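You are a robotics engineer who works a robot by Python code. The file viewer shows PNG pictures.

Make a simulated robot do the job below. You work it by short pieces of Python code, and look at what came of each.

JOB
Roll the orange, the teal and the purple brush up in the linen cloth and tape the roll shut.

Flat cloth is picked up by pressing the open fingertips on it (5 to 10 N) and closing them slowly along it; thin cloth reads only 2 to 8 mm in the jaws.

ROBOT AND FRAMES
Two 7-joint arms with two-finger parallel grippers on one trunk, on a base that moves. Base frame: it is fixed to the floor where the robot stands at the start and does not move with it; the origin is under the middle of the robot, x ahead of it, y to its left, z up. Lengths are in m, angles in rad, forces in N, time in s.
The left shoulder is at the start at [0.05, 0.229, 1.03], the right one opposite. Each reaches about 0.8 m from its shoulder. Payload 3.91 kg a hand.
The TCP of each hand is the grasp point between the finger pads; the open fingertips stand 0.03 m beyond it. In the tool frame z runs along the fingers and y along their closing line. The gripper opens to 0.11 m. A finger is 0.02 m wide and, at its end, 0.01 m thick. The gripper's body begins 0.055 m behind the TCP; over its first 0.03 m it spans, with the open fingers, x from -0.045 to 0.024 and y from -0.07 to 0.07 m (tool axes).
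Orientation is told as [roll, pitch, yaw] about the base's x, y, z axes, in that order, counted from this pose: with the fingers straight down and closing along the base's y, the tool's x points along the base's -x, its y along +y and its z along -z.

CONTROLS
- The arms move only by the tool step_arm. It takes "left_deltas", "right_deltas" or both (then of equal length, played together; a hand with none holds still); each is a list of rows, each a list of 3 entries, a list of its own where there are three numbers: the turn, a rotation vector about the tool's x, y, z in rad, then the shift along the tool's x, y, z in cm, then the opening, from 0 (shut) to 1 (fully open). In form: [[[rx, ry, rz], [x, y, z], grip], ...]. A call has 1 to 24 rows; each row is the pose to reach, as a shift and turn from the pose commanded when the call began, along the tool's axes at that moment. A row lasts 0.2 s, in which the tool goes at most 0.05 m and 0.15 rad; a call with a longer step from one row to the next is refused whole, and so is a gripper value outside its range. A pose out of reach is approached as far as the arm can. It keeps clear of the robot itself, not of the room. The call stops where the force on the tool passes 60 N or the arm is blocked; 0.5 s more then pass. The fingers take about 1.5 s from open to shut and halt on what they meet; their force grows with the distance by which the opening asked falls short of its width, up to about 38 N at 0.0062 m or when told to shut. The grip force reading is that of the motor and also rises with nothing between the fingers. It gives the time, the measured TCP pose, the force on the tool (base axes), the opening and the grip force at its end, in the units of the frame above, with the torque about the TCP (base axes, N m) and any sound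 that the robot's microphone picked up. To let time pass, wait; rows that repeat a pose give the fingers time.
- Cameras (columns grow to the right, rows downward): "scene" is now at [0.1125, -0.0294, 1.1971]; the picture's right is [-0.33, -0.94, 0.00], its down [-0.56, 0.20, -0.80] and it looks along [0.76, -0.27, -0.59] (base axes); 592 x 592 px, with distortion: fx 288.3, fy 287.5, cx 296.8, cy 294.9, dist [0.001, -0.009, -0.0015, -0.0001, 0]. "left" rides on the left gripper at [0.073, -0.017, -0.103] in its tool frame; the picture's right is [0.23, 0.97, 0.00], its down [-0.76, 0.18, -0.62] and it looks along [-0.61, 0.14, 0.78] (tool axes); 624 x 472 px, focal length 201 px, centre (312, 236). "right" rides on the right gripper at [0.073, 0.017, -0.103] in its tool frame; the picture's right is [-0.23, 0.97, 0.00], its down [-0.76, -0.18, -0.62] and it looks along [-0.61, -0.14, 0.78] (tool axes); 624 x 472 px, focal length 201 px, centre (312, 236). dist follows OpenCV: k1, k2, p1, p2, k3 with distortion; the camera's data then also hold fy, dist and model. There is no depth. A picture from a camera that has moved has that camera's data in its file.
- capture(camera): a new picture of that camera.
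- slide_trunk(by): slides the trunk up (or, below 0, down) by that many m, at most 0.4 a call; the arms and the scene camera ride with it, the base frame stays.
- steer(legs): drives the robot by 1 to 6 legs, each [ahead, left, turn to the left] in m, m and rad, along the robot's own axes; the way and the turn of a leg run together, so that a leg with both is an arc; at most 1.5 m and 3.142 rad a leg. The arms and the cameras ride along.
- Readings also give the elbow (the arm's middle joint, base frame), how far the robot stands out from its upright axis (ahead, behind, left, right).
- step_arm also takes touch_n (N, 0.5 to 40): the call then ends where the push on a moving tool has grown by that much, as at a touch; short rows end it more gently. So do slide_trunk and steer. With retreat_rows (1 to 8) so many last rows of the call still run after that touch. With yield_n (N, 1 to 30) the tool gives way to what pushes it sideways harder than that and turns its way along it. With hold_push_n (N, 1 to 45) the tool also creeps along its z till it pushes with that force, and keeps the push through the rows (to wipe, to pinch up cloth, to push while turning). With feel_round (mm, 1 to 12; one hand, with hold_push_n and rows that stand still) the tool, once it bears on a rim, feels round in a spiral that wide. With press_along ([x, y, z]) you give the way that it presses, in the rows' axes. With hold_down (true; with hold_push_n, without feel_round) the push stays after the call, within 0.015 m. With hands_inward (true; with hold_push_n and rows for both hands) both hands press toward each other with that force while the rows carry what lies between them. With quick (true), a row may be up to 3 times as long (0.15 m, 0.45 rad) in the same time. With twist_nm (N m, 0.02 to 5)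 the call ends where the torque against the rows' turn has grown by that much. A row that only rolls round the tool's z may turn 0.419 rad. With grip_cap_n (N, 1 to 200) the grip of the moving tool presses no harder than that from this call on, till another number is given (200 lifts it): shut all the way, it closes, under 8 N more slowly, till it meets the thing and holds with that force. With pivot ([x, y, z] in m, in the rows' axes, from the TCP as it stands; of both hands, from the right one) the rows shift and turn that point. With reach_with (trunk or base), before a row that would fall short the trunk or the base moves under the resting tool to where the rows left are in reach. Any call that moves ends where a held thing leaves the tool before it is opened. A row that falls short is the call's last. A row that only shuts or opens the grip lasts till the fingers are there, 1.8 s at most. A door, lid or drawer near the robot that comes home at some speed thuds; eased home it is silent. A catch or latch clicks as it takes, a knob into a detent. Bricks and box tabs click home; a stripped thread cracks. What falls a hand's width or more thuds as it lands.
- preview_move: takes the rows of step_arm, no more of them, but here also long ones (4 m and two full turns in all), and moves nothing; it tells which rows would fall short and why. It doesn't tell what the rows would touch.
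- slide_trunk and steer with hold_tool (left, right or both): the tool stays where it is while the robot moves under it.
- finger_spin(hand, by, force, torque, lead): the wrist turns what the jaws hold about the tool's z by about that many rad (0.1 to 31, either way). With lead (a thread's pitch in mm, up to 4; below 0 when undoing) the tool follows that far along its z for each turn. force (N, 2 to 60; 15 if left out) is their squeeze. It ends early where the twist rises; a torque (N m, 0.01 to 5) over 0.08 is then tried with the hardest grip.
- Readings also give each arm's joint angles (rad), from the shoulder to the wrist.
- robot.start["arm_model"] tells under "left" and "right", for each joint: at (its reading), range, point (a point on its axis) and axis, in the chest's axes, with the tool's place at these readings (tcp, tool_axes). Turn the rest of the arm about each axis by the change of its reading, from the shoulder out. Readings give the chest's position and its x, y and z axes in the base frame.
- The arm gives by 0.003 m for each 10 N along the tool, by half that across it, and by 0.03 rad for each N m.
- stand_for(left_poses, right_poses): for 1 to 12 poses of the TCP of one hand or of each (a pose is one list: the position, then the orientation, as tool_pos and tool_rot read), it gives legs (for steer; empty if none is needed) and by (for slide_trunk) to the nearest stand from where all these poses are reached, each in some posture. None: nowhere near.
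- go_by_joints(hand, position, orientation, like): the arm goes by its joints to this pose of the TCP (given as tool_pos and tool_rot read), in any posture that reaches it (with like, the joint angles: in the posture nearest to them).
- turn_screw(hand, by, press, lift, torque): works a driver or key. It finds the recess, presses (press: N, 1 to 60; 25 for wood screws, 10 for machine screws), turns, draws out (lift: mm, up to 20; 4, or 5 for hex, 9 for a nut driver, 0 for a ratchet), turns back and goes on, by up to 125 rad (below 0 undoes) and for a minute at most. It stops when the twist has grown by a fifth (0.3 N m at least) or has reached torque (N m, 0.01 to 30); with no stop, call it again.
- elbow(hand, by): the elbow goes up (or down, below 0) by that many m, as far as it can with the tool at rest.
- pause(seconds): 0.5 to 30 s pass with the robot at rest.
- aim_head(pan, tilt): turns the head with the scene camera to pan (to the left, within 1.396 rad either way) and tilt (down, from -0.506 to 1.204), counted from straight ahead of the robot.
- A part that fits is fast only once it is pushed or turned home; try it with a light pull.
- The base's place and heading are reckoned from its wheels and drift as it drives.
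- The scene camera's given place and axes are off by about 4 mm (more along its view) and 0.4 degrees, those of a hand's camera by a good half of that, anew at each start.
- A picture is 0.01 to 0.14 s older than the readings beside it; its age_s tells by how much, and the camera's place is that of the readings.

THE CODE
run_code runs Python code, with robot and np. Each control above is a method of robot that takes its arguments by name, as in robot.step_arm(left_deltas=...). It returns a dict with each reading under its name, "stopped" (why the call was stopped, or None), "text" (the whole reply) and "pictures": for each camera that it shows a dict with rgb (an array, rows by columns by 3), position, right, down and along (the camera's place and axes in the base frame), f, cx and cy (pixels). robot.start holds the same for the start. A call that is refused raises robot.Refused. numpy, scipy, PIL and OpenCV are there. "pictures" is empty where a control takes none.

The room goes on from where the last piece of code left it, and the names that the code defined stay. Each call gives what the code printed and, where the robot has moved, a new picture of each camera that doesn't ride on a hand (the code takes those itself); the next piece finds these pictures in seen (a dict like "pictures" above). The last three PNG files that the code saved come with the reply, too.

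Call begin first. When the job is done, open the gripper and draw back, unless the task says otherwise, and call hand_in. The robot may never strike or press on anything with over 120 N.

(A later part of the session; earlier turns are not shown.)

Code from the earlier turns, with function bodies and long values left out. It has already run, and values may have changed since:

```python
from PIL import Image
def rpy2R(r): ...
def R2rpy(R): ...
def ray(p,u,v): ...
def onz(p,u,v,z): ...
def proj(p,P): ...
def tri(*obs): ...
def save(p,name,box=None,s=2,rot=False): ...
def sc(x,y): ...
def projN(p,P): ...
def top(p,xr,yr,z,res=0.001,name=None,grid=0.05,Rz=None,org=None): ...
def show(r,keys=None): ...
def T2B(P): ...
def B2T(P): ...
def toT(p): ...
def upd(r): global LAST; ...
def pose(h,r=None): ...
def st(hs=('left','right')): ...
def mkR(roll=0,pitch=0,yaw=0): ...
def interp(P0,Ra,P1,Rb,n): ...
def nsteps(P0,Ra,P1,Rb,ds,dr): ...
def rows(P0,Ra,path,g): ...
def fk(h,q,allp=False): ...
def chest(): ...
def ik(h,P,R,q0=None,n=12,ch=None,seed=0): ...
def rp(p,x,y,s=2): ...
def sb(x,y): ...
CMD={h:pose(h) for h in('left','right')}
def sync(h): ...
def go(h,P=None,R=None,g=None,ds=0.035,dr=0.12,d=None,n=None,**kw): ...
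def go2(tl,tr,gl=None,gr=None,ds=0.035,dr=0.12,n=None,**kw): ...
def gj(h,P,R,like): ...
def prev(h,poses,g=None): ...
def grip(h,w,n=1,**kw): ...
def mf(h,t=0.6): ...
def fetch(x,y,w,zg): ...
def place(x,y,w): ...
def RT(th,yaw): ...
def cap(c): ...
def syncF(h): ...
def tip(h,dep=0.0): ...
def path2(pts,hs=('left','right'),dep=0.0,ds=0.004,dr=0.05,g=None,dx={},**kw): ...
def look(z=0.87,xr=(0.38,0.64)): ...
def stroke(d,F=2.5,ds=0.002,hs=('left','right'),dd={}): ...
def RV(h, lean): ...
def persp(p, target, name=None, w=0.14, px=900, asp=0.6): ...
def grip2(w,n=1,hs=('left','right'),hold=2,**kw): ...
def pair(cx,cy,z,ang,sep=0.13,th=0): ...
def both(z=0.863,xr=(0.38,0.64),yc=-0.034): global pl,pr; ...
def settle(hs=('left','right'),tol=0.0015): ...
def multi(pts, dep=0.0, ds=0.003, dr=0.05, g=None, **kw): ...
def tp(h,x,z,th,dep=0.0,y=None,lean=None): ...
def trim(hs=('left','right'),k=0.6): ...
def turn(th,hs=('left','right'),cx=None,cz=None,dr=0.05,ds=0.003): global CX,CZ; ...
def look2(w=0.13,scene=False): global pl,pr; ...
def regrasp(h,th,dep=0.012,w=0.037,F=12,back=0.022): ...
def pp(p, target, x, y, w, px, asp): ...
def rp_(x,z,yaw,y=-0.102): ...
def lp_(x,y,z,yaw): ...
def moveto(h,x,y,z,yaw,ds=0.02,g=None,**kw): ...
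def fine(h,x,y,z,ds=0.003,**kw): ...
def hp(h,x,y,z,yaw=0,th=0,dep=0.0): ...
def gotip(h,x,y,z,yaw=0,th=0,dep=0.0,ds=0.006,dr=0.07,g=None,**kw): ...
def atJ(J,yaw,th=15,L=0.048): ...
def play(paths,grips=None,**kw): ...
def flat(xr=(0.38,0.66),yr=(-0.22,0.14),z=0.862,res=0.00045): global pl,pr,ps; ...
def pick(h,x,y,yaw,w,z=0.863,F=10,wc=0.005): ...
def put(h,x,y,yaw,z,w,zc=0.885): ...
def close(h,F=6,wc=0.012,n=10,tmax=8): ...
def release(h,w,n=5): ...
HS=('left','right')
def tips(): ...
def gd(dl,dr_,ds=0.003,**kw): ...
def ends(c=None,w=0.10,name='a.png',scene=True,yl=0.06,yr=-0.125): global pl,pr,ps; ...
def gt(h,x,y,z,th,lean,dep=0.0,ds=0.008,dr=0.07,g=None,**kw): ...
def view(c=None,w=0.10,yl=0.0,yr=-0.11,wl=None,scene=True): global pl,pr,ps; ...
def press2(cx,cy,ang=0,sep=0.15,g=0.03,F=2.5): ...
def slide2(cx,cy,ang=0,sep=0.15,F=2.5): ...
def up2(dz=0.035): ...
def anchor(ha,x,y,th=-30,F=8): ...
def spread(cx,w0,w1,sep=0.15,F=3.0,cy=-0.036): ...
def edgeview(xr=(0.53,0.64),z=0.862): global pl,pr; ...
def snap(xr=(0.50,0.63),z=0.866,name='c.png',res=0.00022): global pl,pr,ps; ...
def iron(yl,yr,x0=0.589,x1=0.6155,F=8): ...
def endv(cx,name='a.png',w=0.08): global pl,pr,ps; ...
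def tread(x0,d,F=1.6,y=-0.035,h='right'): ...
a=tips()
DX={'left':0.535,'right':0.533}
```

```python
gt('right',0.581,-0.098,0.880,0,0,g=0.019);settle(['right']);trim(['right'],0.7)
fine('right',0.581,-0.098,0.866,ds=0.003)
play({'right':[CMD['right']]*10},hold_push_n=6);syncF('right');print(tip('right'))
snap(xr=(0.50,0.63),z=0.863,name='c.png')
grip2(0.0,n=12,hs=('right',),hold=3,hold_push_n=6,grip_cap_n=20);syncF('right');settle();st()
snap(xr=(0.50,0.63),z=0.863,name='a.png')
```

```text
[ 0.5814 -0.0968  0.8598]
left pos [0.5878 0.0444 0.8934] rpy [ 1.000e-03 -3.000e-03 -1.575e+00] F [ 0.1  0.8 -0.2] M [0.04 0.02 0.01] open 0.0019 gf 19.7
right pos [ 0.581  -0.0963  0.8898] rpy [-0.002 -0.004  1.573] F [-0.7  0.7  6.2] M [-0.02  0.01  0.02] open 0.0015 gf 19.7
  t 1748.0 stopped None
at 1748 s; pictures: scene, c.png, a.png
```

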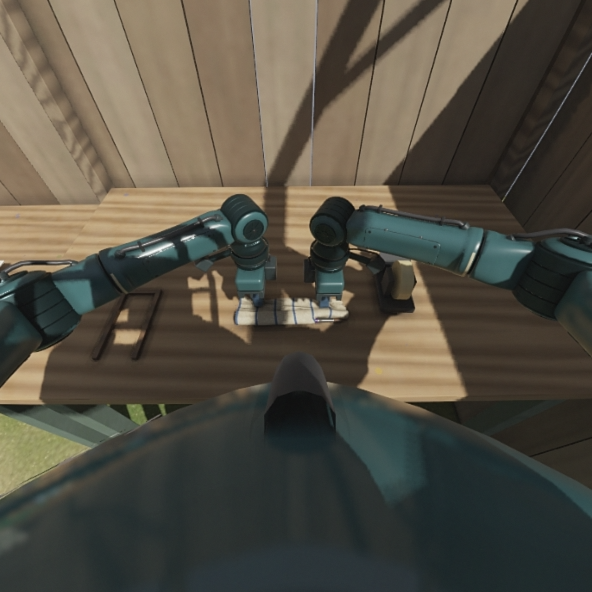

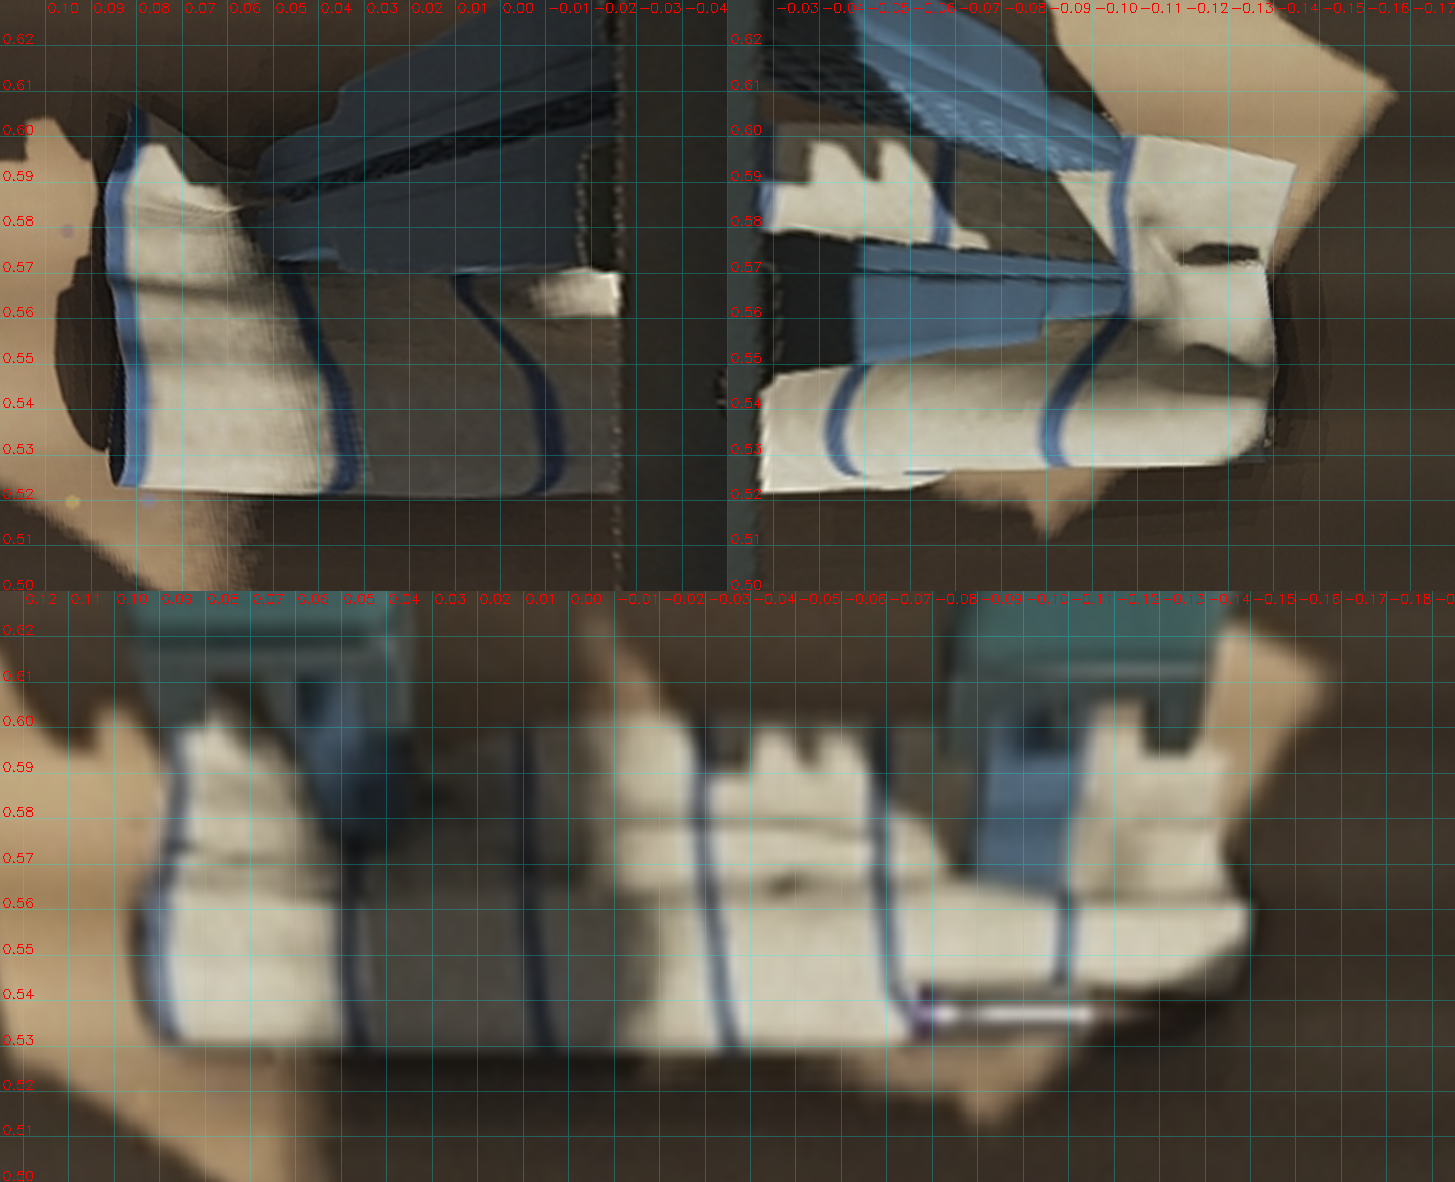

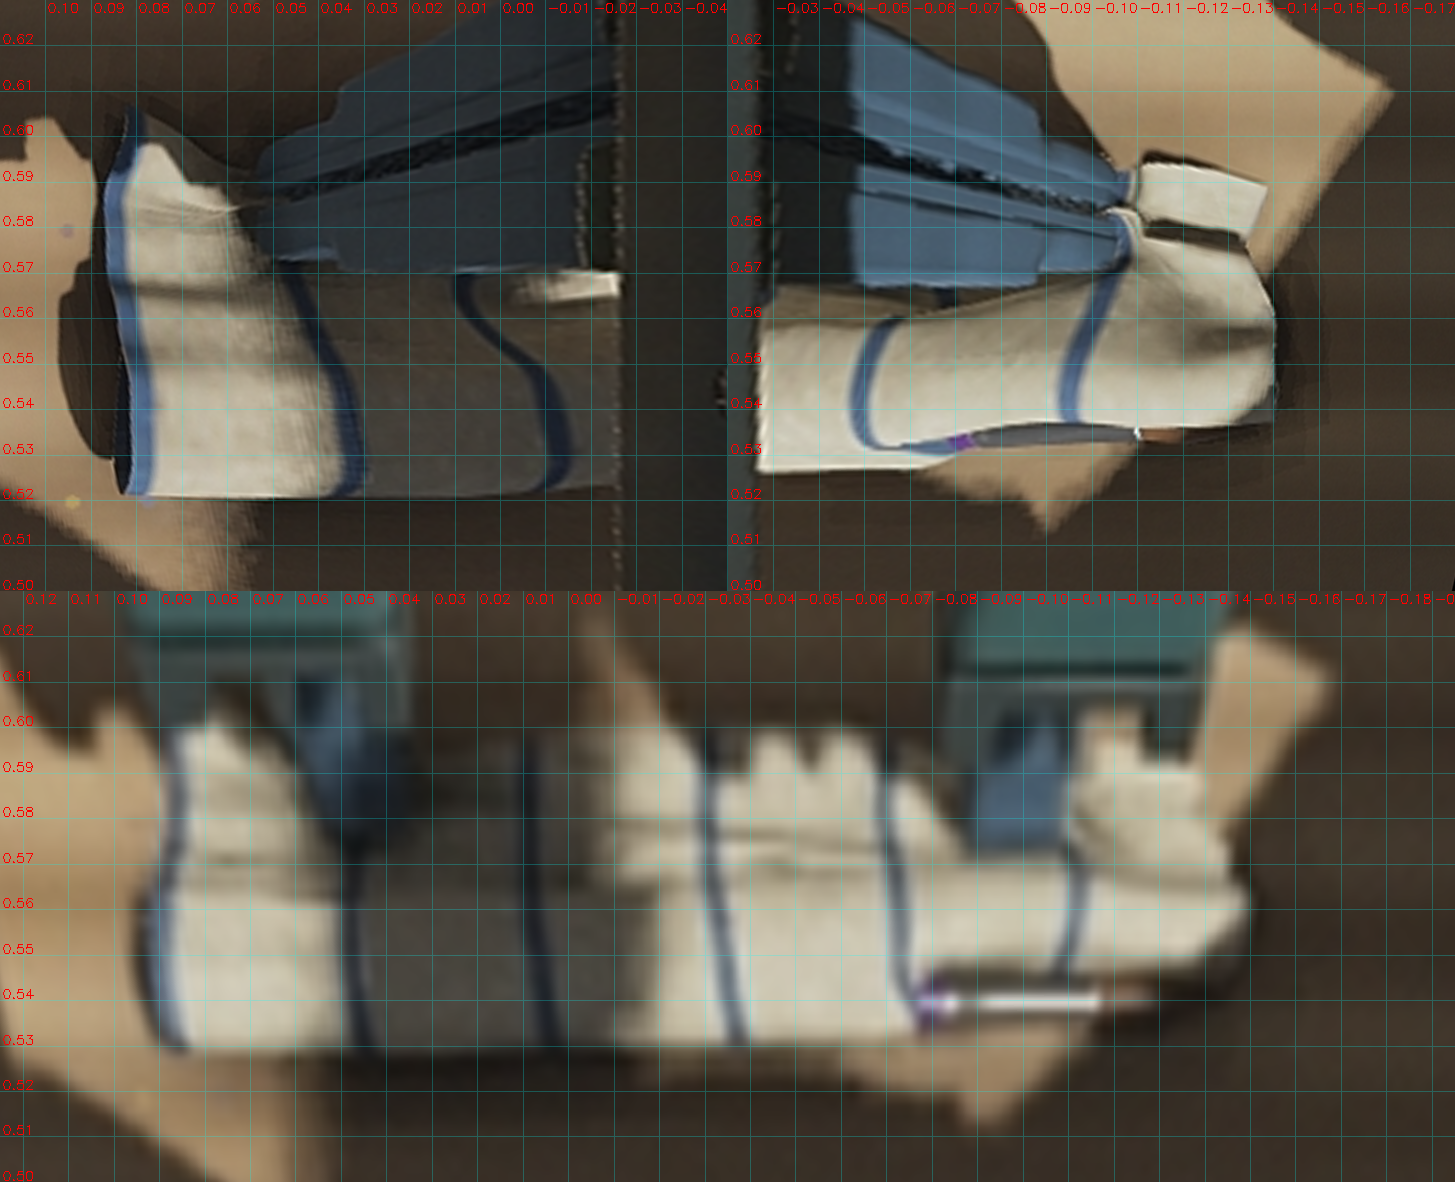

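```python
YY={'left':0.044,'right':-0.0965}
path2([(0.048,0.875,0),(0.043,0.895,0),(0.030,0.917,0),(0.012,0.930,0),(-0.008,0.934,0)],ds=0.003,dr=0.035,dx=DX)
st()
ends((0.54,0.876),w=0.11,yl=0.05,yr=-0.105,name='c.png',scene=False)
path2([(-0.032,0.930,-5),(-0.055,0.915,-12),(-0.070,0.895,-20)],ds=0.003,dr=0.035,dx=DX)
st()
ends((0.53,0.872),w=0.13,yl=0.04,yr=-0.095)
```

```text
left pos [0.5265 0.0431 0.9623] rpy [-1.000e-03 -3.000e-03 -1.575e+00] F [ 0.3 -0.9  0.8] M [ 0.02 -0.01  0.  ] open 0.0019 gf 20.1
right pos [ 0.5232 -0.097   0.9638] rpy [0.004 0.003 1.57 ] F [ 0.3 -0.1 -1. ] M [ 0.02 -0.03  0.02] open 0.0015 gf 19.5
  t 1756.3 stopped None
left pos [0.4548 0.0446 0.9211] rpy [ 0.344  0.    -1.575] F [ 0.4 -0.5 -0.5] M [-0.01 -0.   -0.01] open 0.0019 gf 19.4
right pos [ 0.4505 -0.0957  0.925 ] rpy [-0.339  0.     1.573] F [-0.7 -0.4 -0.2] M [ 0.01  0.   -0.02] open 0.0015 gf 19.0
  t 1764.1 stopped None
at 1764 s; pictures: scene, c.png, a.png, b.png
```

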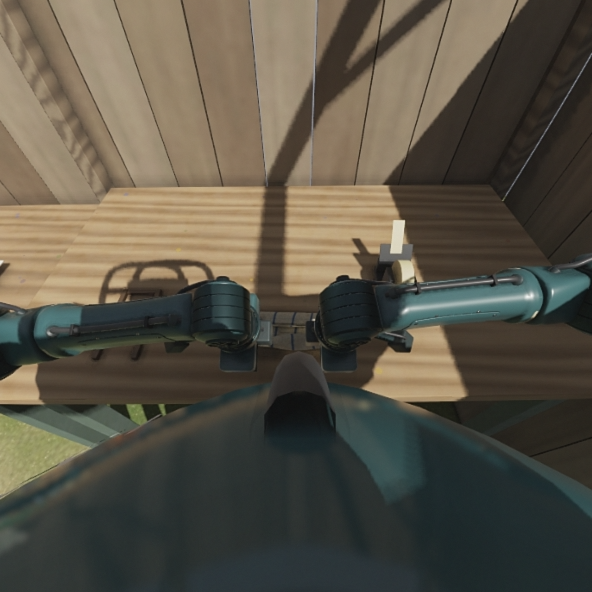

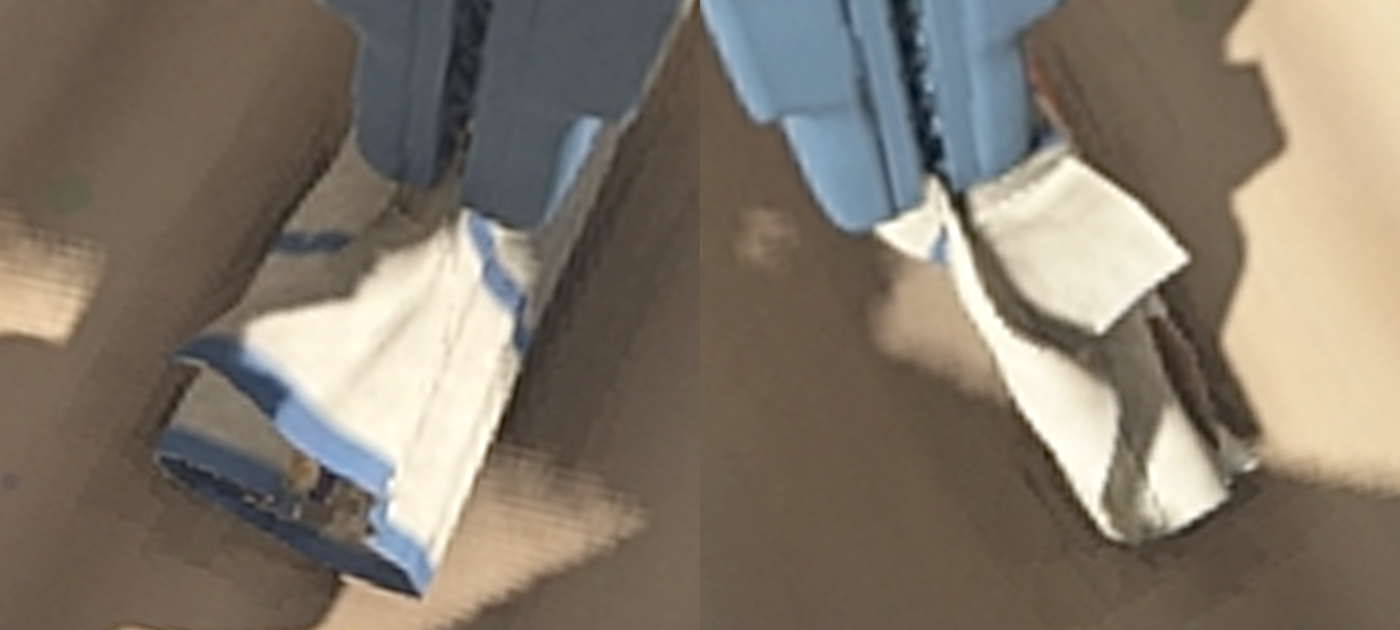

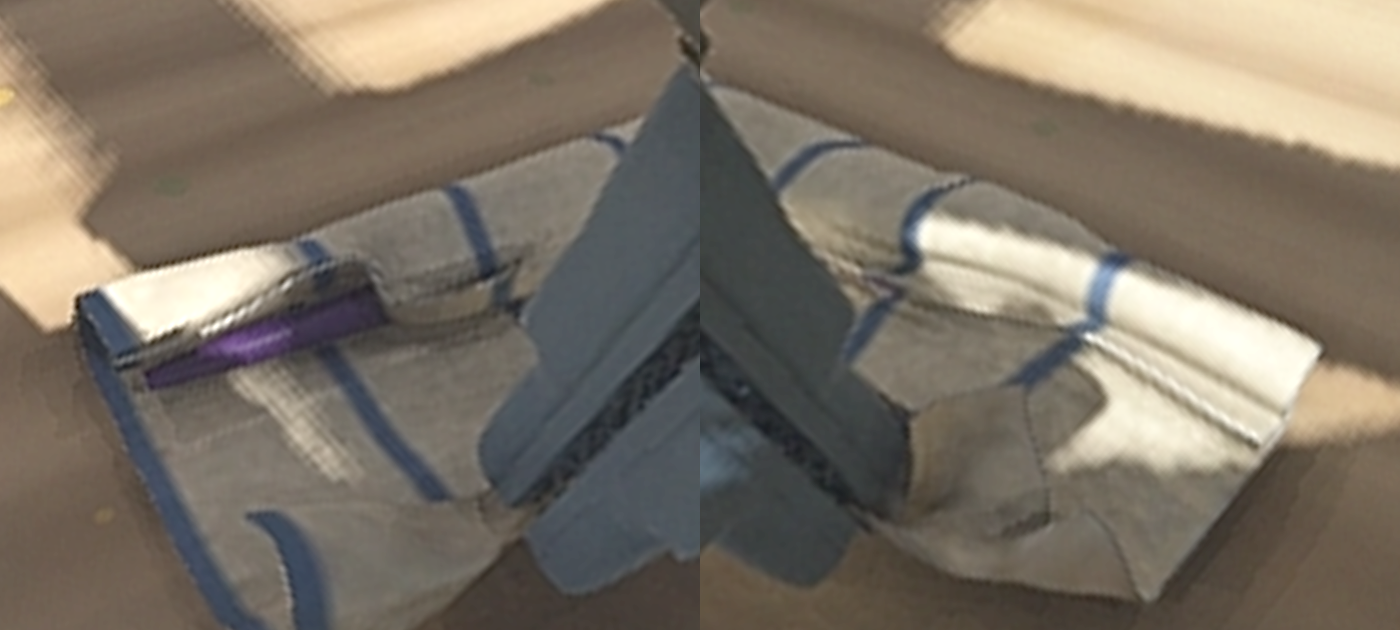

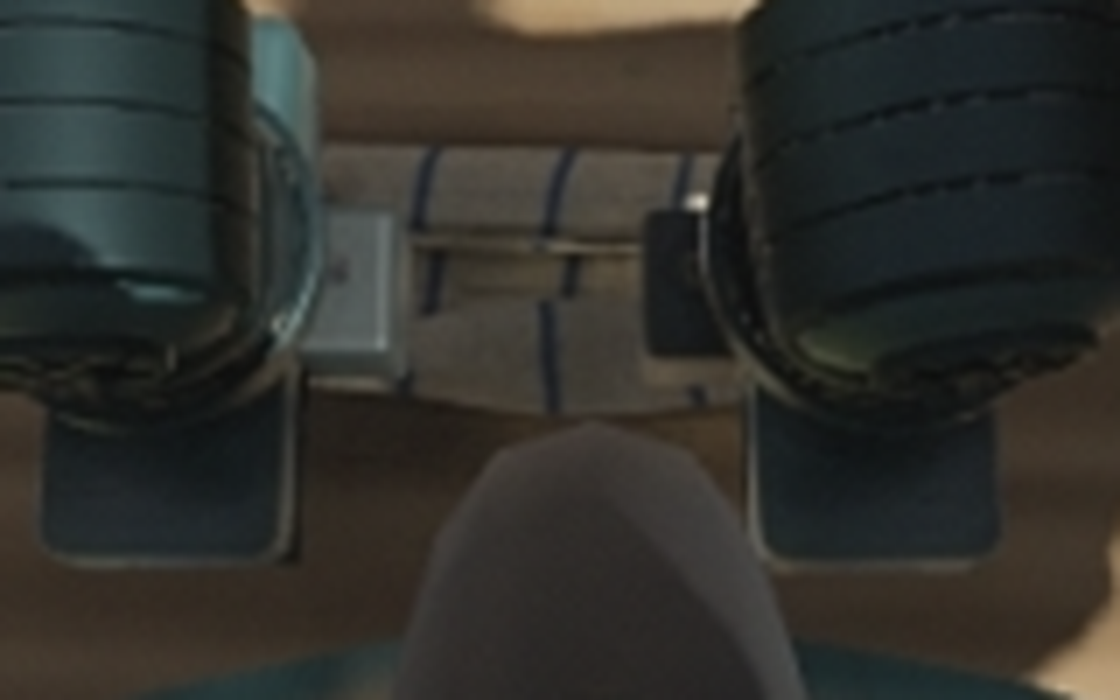

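```python
path2([(-0.080,0.882,-35),(-0.084,0.878,-45)],ds=0.003,dr=0.04,dx=DX);print(tips())
for h in ('left','right'):
    release(h,0.013,n=5)
    z=CMD[h][1][:,2]
    go(h,d=-0.022*z+np.array([-0.010,0,0.003]),ds=0.003)
go2(tp('left',0.46,0.93,-10),tp('right',0.46,0.93,-10),ds=0.012,dr=0.09,gl=0.08/0.11,gr=0.08/0.11,grip_cap_n=200)
go2(tp('left',0.55,0.925,0,y=0.02),tp('right',0.55,0.925,0,y=-0.09),ds=0.012,dr=0.09);settle()
snap(xr=(0.42,0.60),z=0.866,name='a.png')
gt('right',0.60,-0.08,0.92,25,0)
pr=cap('right');persp(pr,[0.55,-0.09,0.87],w=0.14,px=1100,asp=0.6,name='b.png')
```

```text
{'left': array([0.4509, 0.0436, 0.8761]), 'right': array([ 0.449 , -0.0969,  0.8793])}
at 1782 s; pictures: scene, a.png, b.png
```

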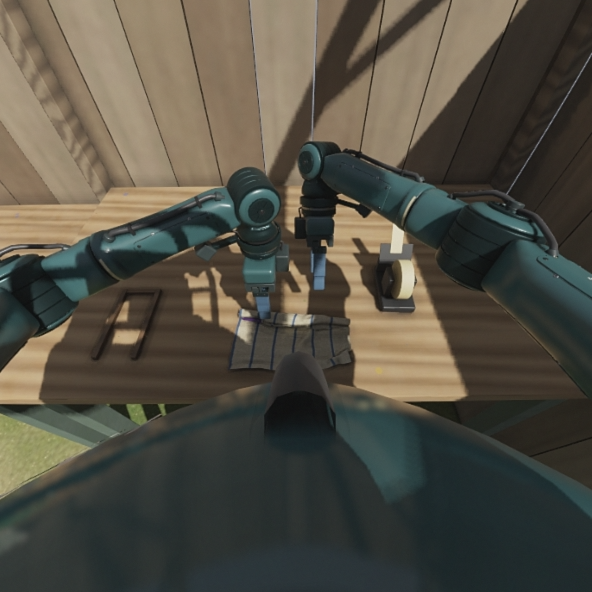

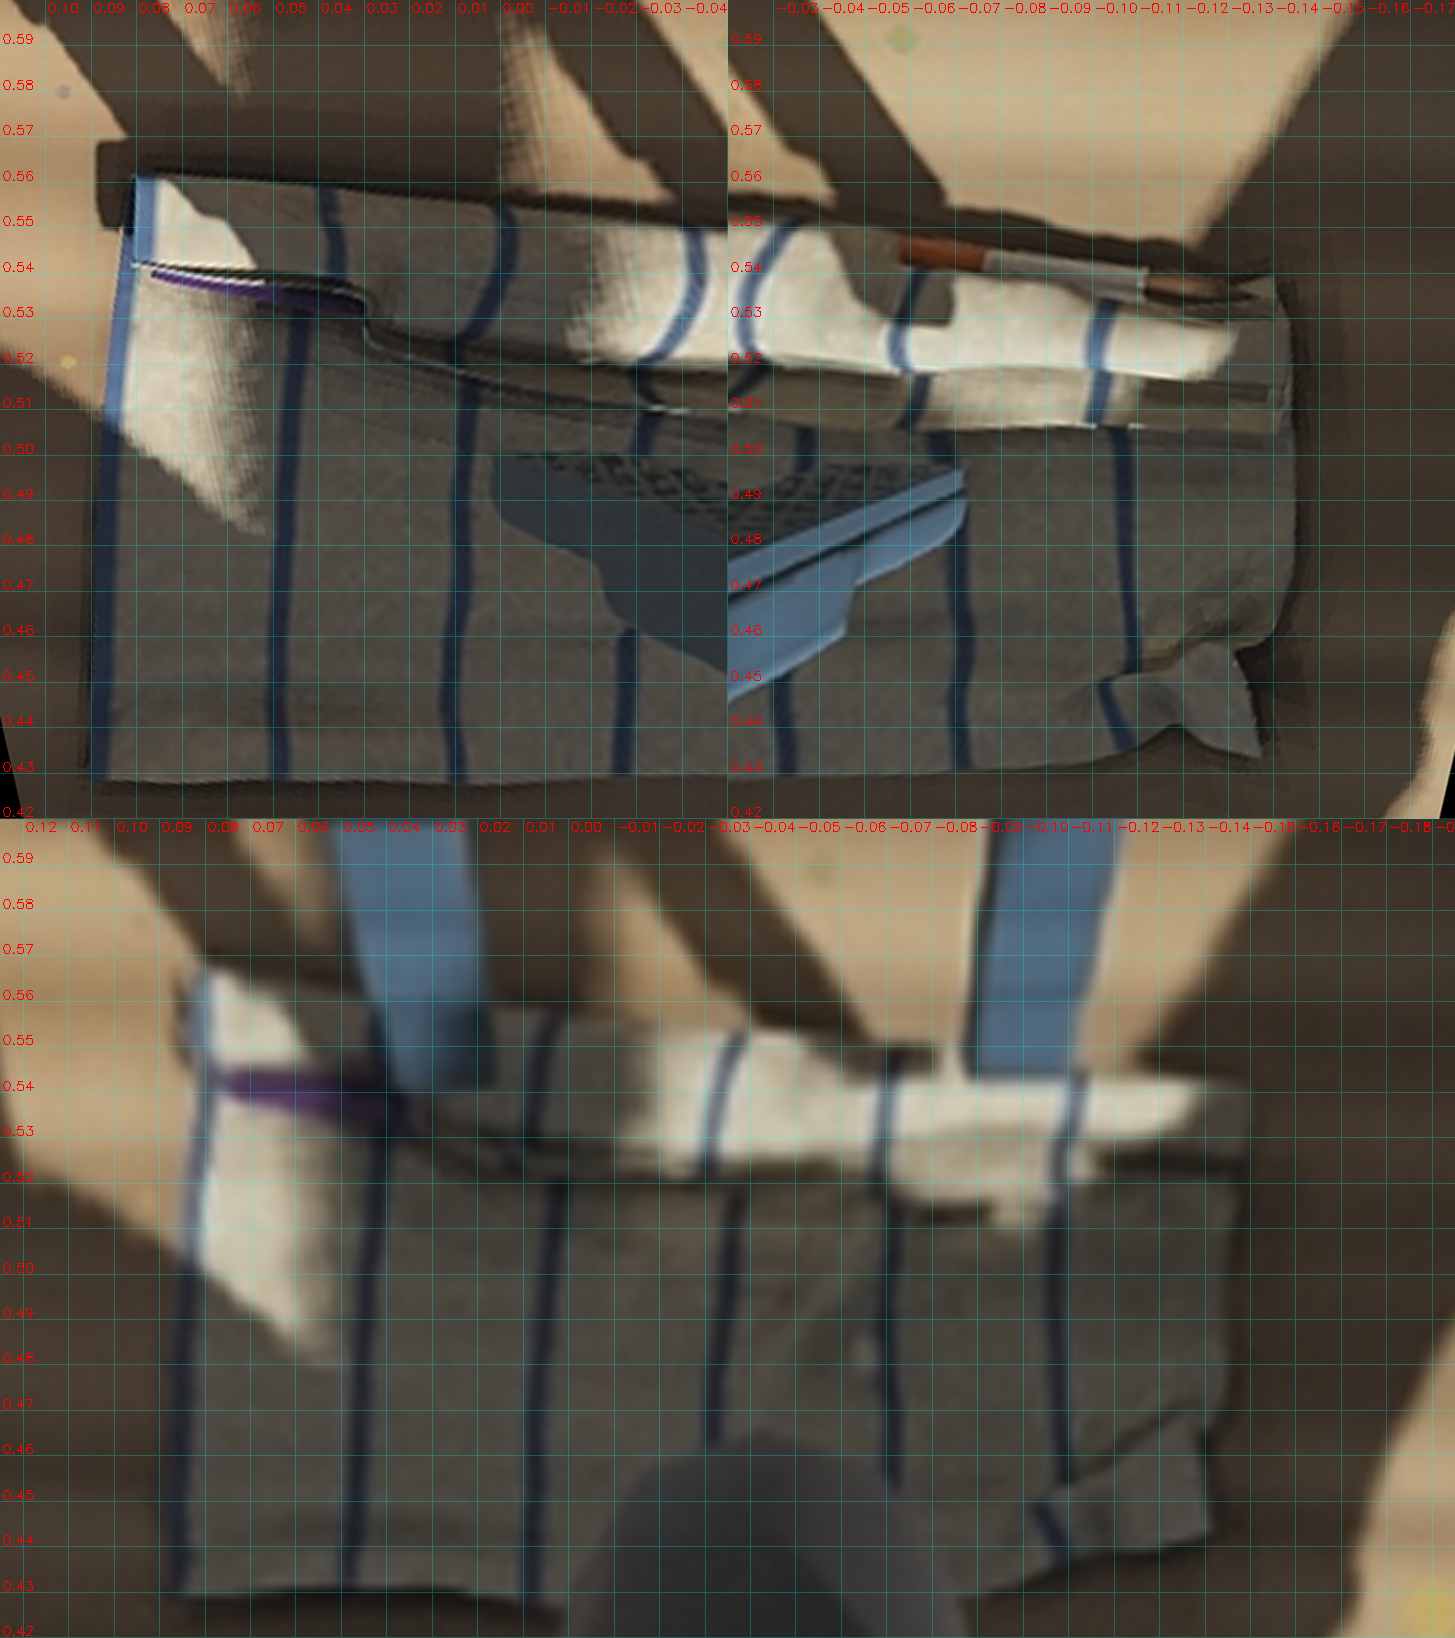

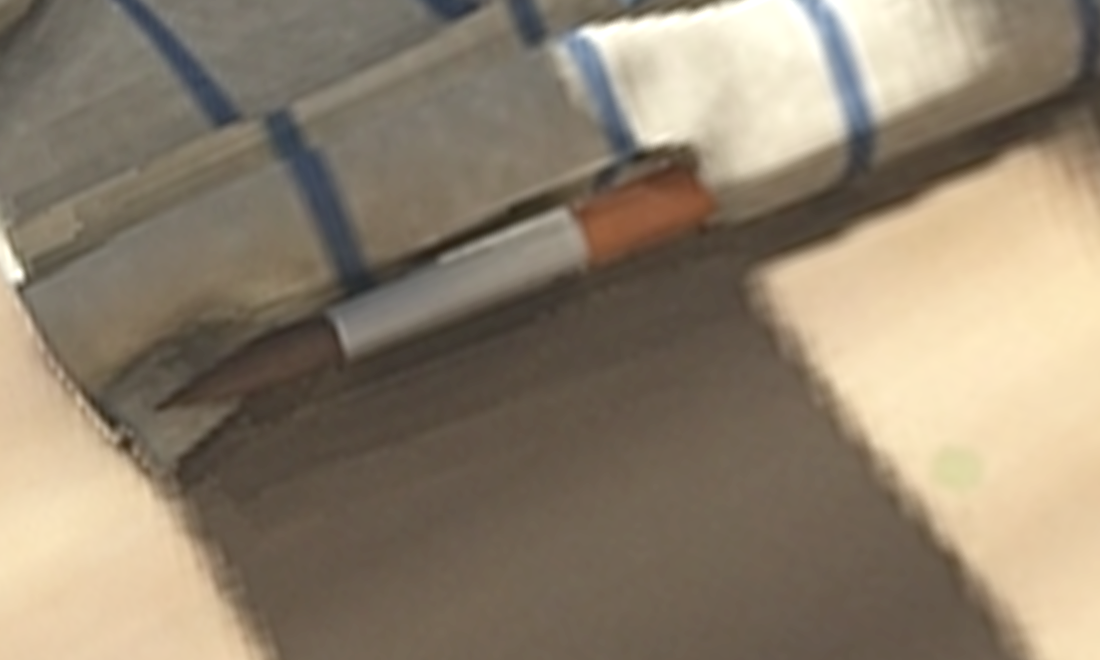

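```python
gt('right',0.52,-0.10,0.93,0,0)
gt('right',0.485,-0.135,0.925,0,32,g=0.06)
gt('left',0.53,0.085,0.915,0,45,g=0.08)
pl=cap('left');pr=cap('right')
a=persp(pl,[0.535,0.05,0.870],w=0.11,px=750,asp=1.0);b=persp(pr,[0.52,-0.125,0.870],w=0.11,px=750,asp=1.0)
Image.fromarray(np.hstack([a,b])).save('a.png')
ps=cap('scene');top(ps,(0.41,0.60),(-0.18,0.12),0.866,res=0.00025,grid=0.02,name='b.png');print(pr['position'])
```

```text
[ 0.4699368  -0.26594146  1.00208465]
at 1789 s; pictures: scene, a.png, b.png
```

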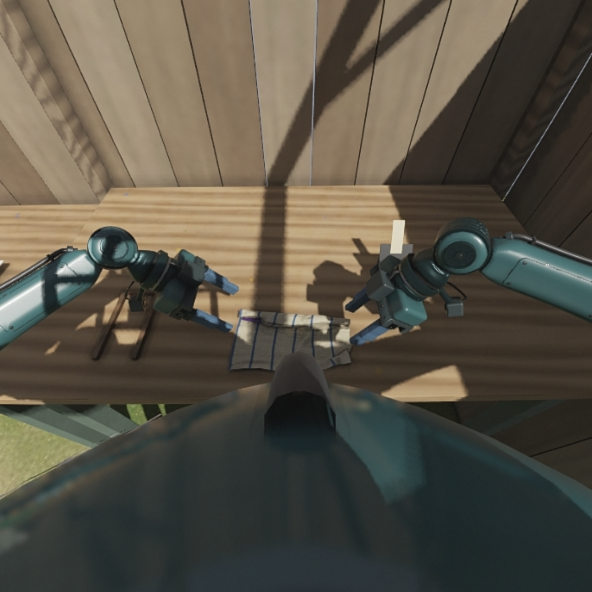

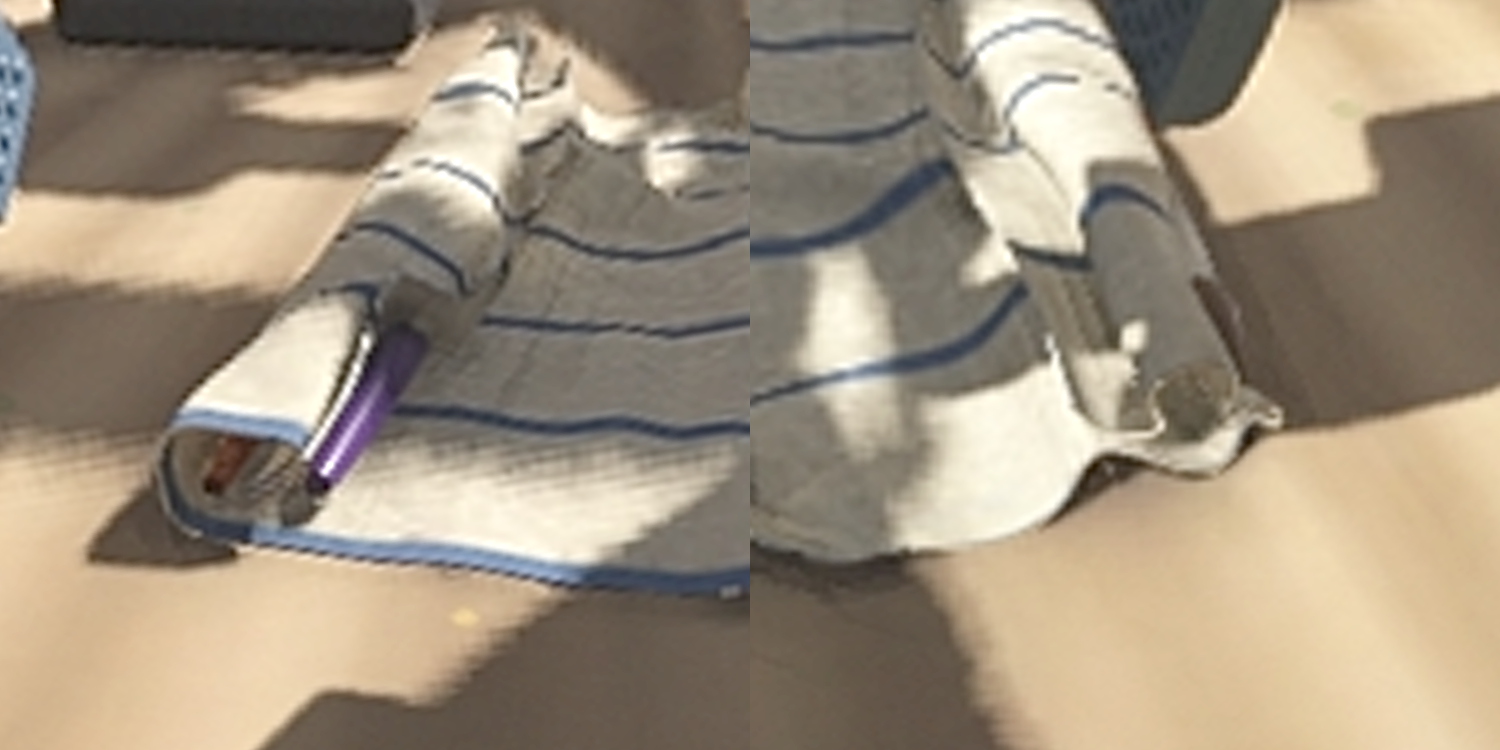

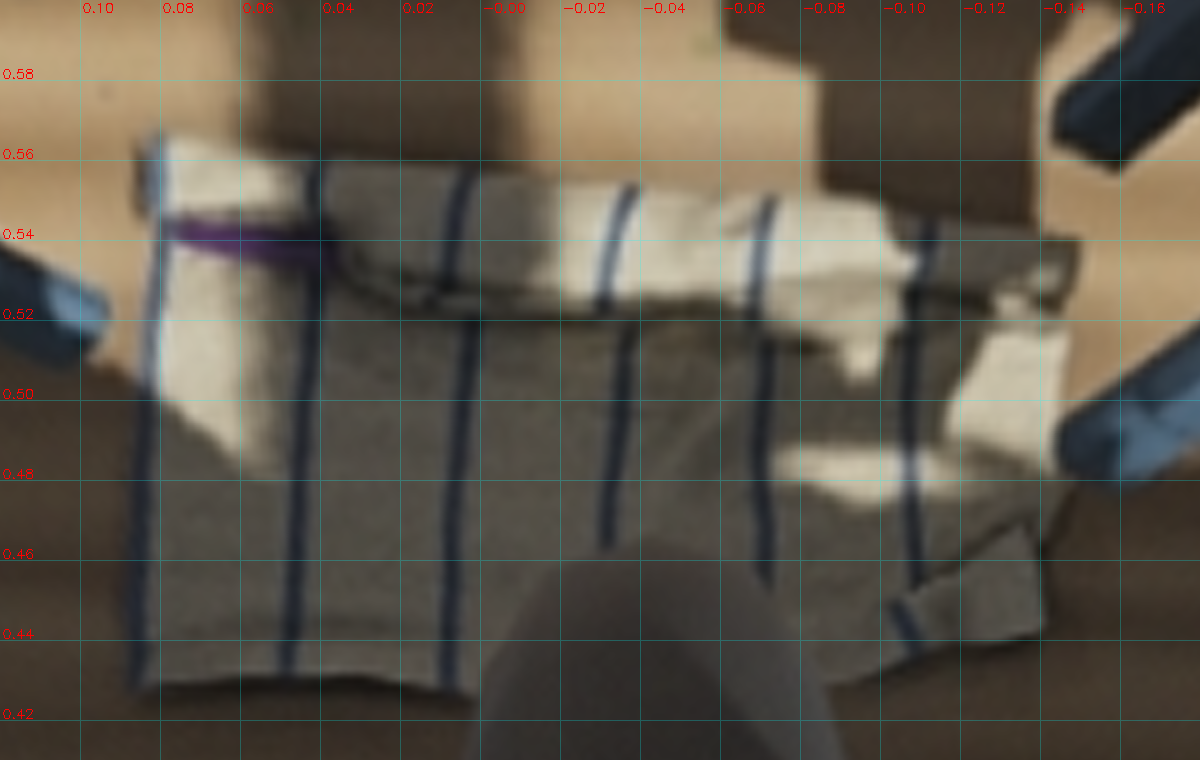

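```python
gt('right',0.495,-0.105,0.915,-25,0,g=0.010);settle(['right'])
gt('right',0.502,-0.105,0.892,-25,0,ds=0.005);trim(['right'],0.7)
print(tip('right'))
pl=cap('left');pr=cap('right')
a=persp(pl,[0.515,-0.10,0.875],w=0.09,px=750,asp=1.0);b=persp(pr,[0.515,-0.115,0.875],w=0.08,px=750,asp=1.0)
Image.fromarray(np.hstack([a,b])).save('c.png')
fine('right',0.510,-0.105,0.874,ds=0.003,touch_n=1.5);print(tip('right'))
pl=cap('left');pr=cap('right')
a=persp(pl,[0.515,-0.10,0.875],w=0.09,px=750,asp=1.0);b=persp(pr,[0.515,-0.115,0.875],w=0.08,px=750,asp=1.0)
Image.fromarray(np.hstack([a,b])).save('a.png')
```

```text
[ 0.5008 -0.1045  0.8928]
[ 0.511  -0.1066  0.8736]
at 1796 s; pictures: scene, c.png, a.png
```

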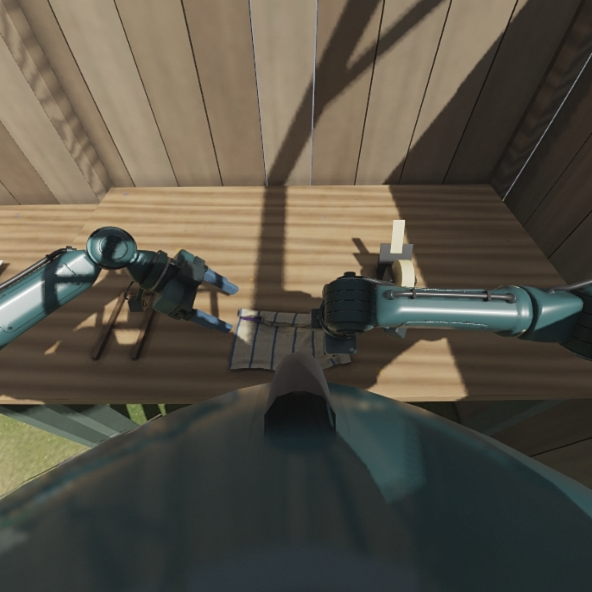

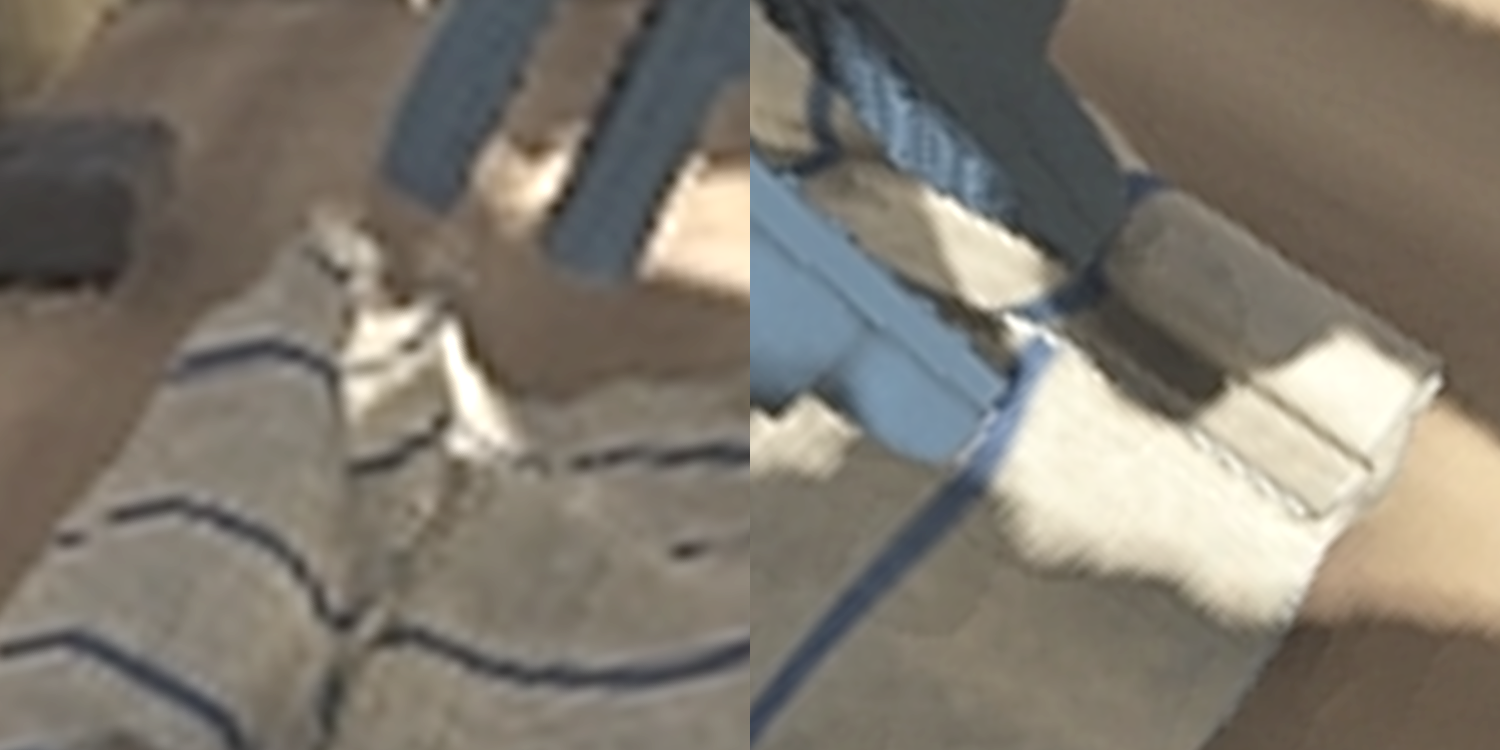

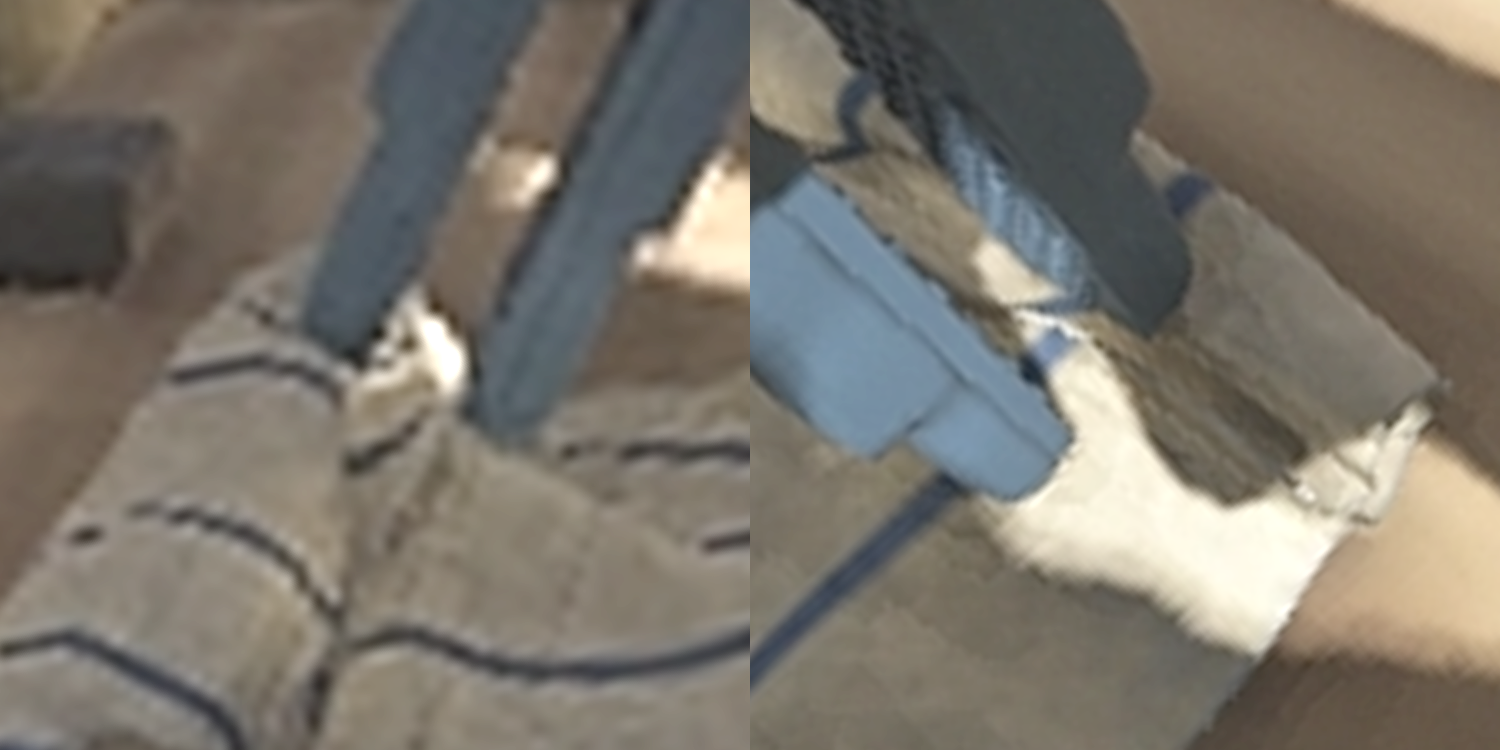

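```python
fine('right',0.502,-0.106,0.894,ds=0.004)
pl=cap('left');pr=cap('right');ps=cap('scene');pa=(pl,pr,ps)
b=persp(pr,[0.515,-0.135,0.875],w=0.05,px=750,asp=1.0)
gt('right',0.49,-0.135,0.925,0,32,g=0.06);pr2=cap('right')
c=persp(pr2,[0.515,-0.135,0.875],w=0.05,px=750,asp=1.0)
Image.fromarray(np.hstack([b,c])).save('a.png')
```

```text
at 1800 s; pictures: scene, a.png
```

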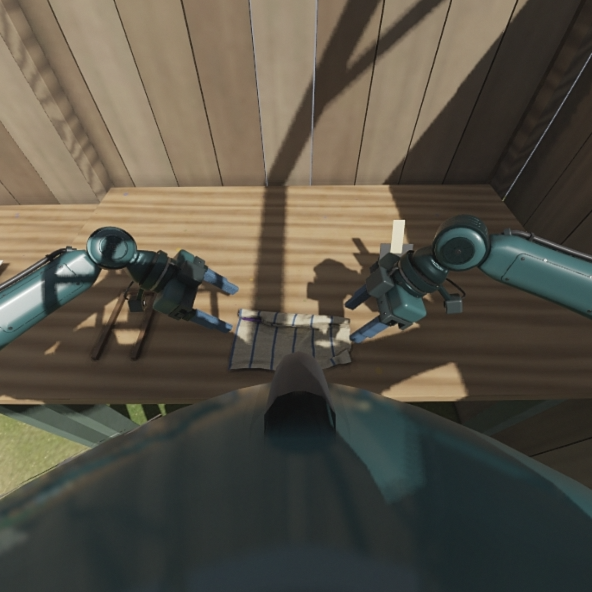

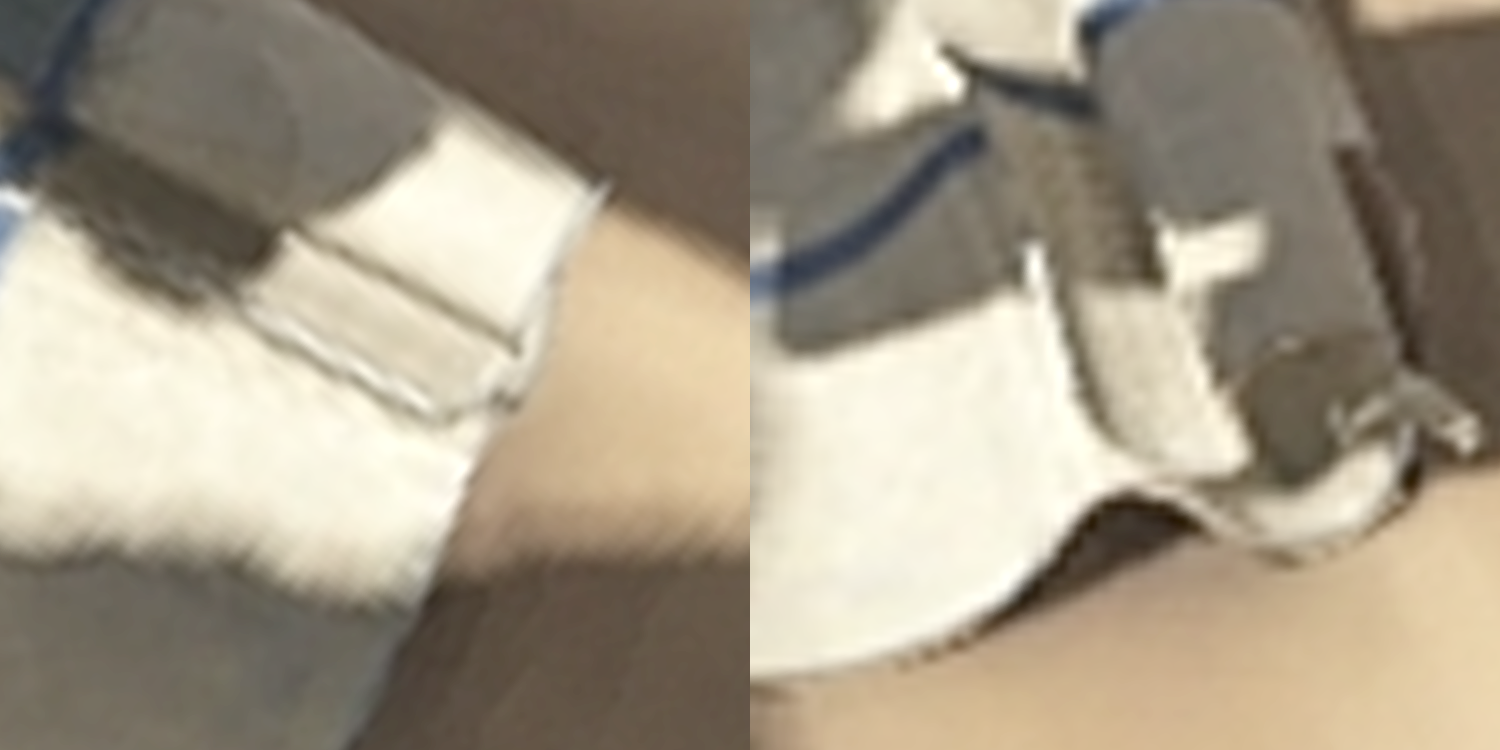

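```python
T=[0.515,-0.135,0.875]
print(tri(pp(pa[1],T,440,420,0.05,750,1.0),pp(pr2,T,1110-750,430,0.05,750,1.0)))
print(tri(pp(pa[1],T,590,200,0.05,750,1.0),pp(pr2,T,1340-750,335,0.05,750,1.0)))
gt('right',0.527,-0.139,0.905,0,0,g=0.02);settle(['right']);trim(['right'],0.7)
fine('right',0.527,-0.139,0.886,ds=0.004);print(tip('right'))
pl=cap('left');pr=cap('right')
a=persp(pl,[0.525,-0.13,0.878],w=0.09,px=750,asp=1.0);b=persp(pr,[0.525,-0.135,0.878],w=0.07,px=750,asp=1.0)
Image.fromarray(np.hstack([a,b])).save('a.png');top(pr,(0.49,0.57),(-0.17,-0.09),0.879,res=0.0001,grid=0.01,name='b.png')
```

```text
(array([ 0.5125, -0.141 ,  0.8765]), [[0.4, -0.3], [-0.3, 0.4]])
(array([ 0.5268, -0.1445,  0.8846]), [[1.0, -0.7], [-0.6, 0.9]])
[ 0.5272 -0.1377  0.8846]
at 1804 s; pictures: scene, a.png, b.png
```

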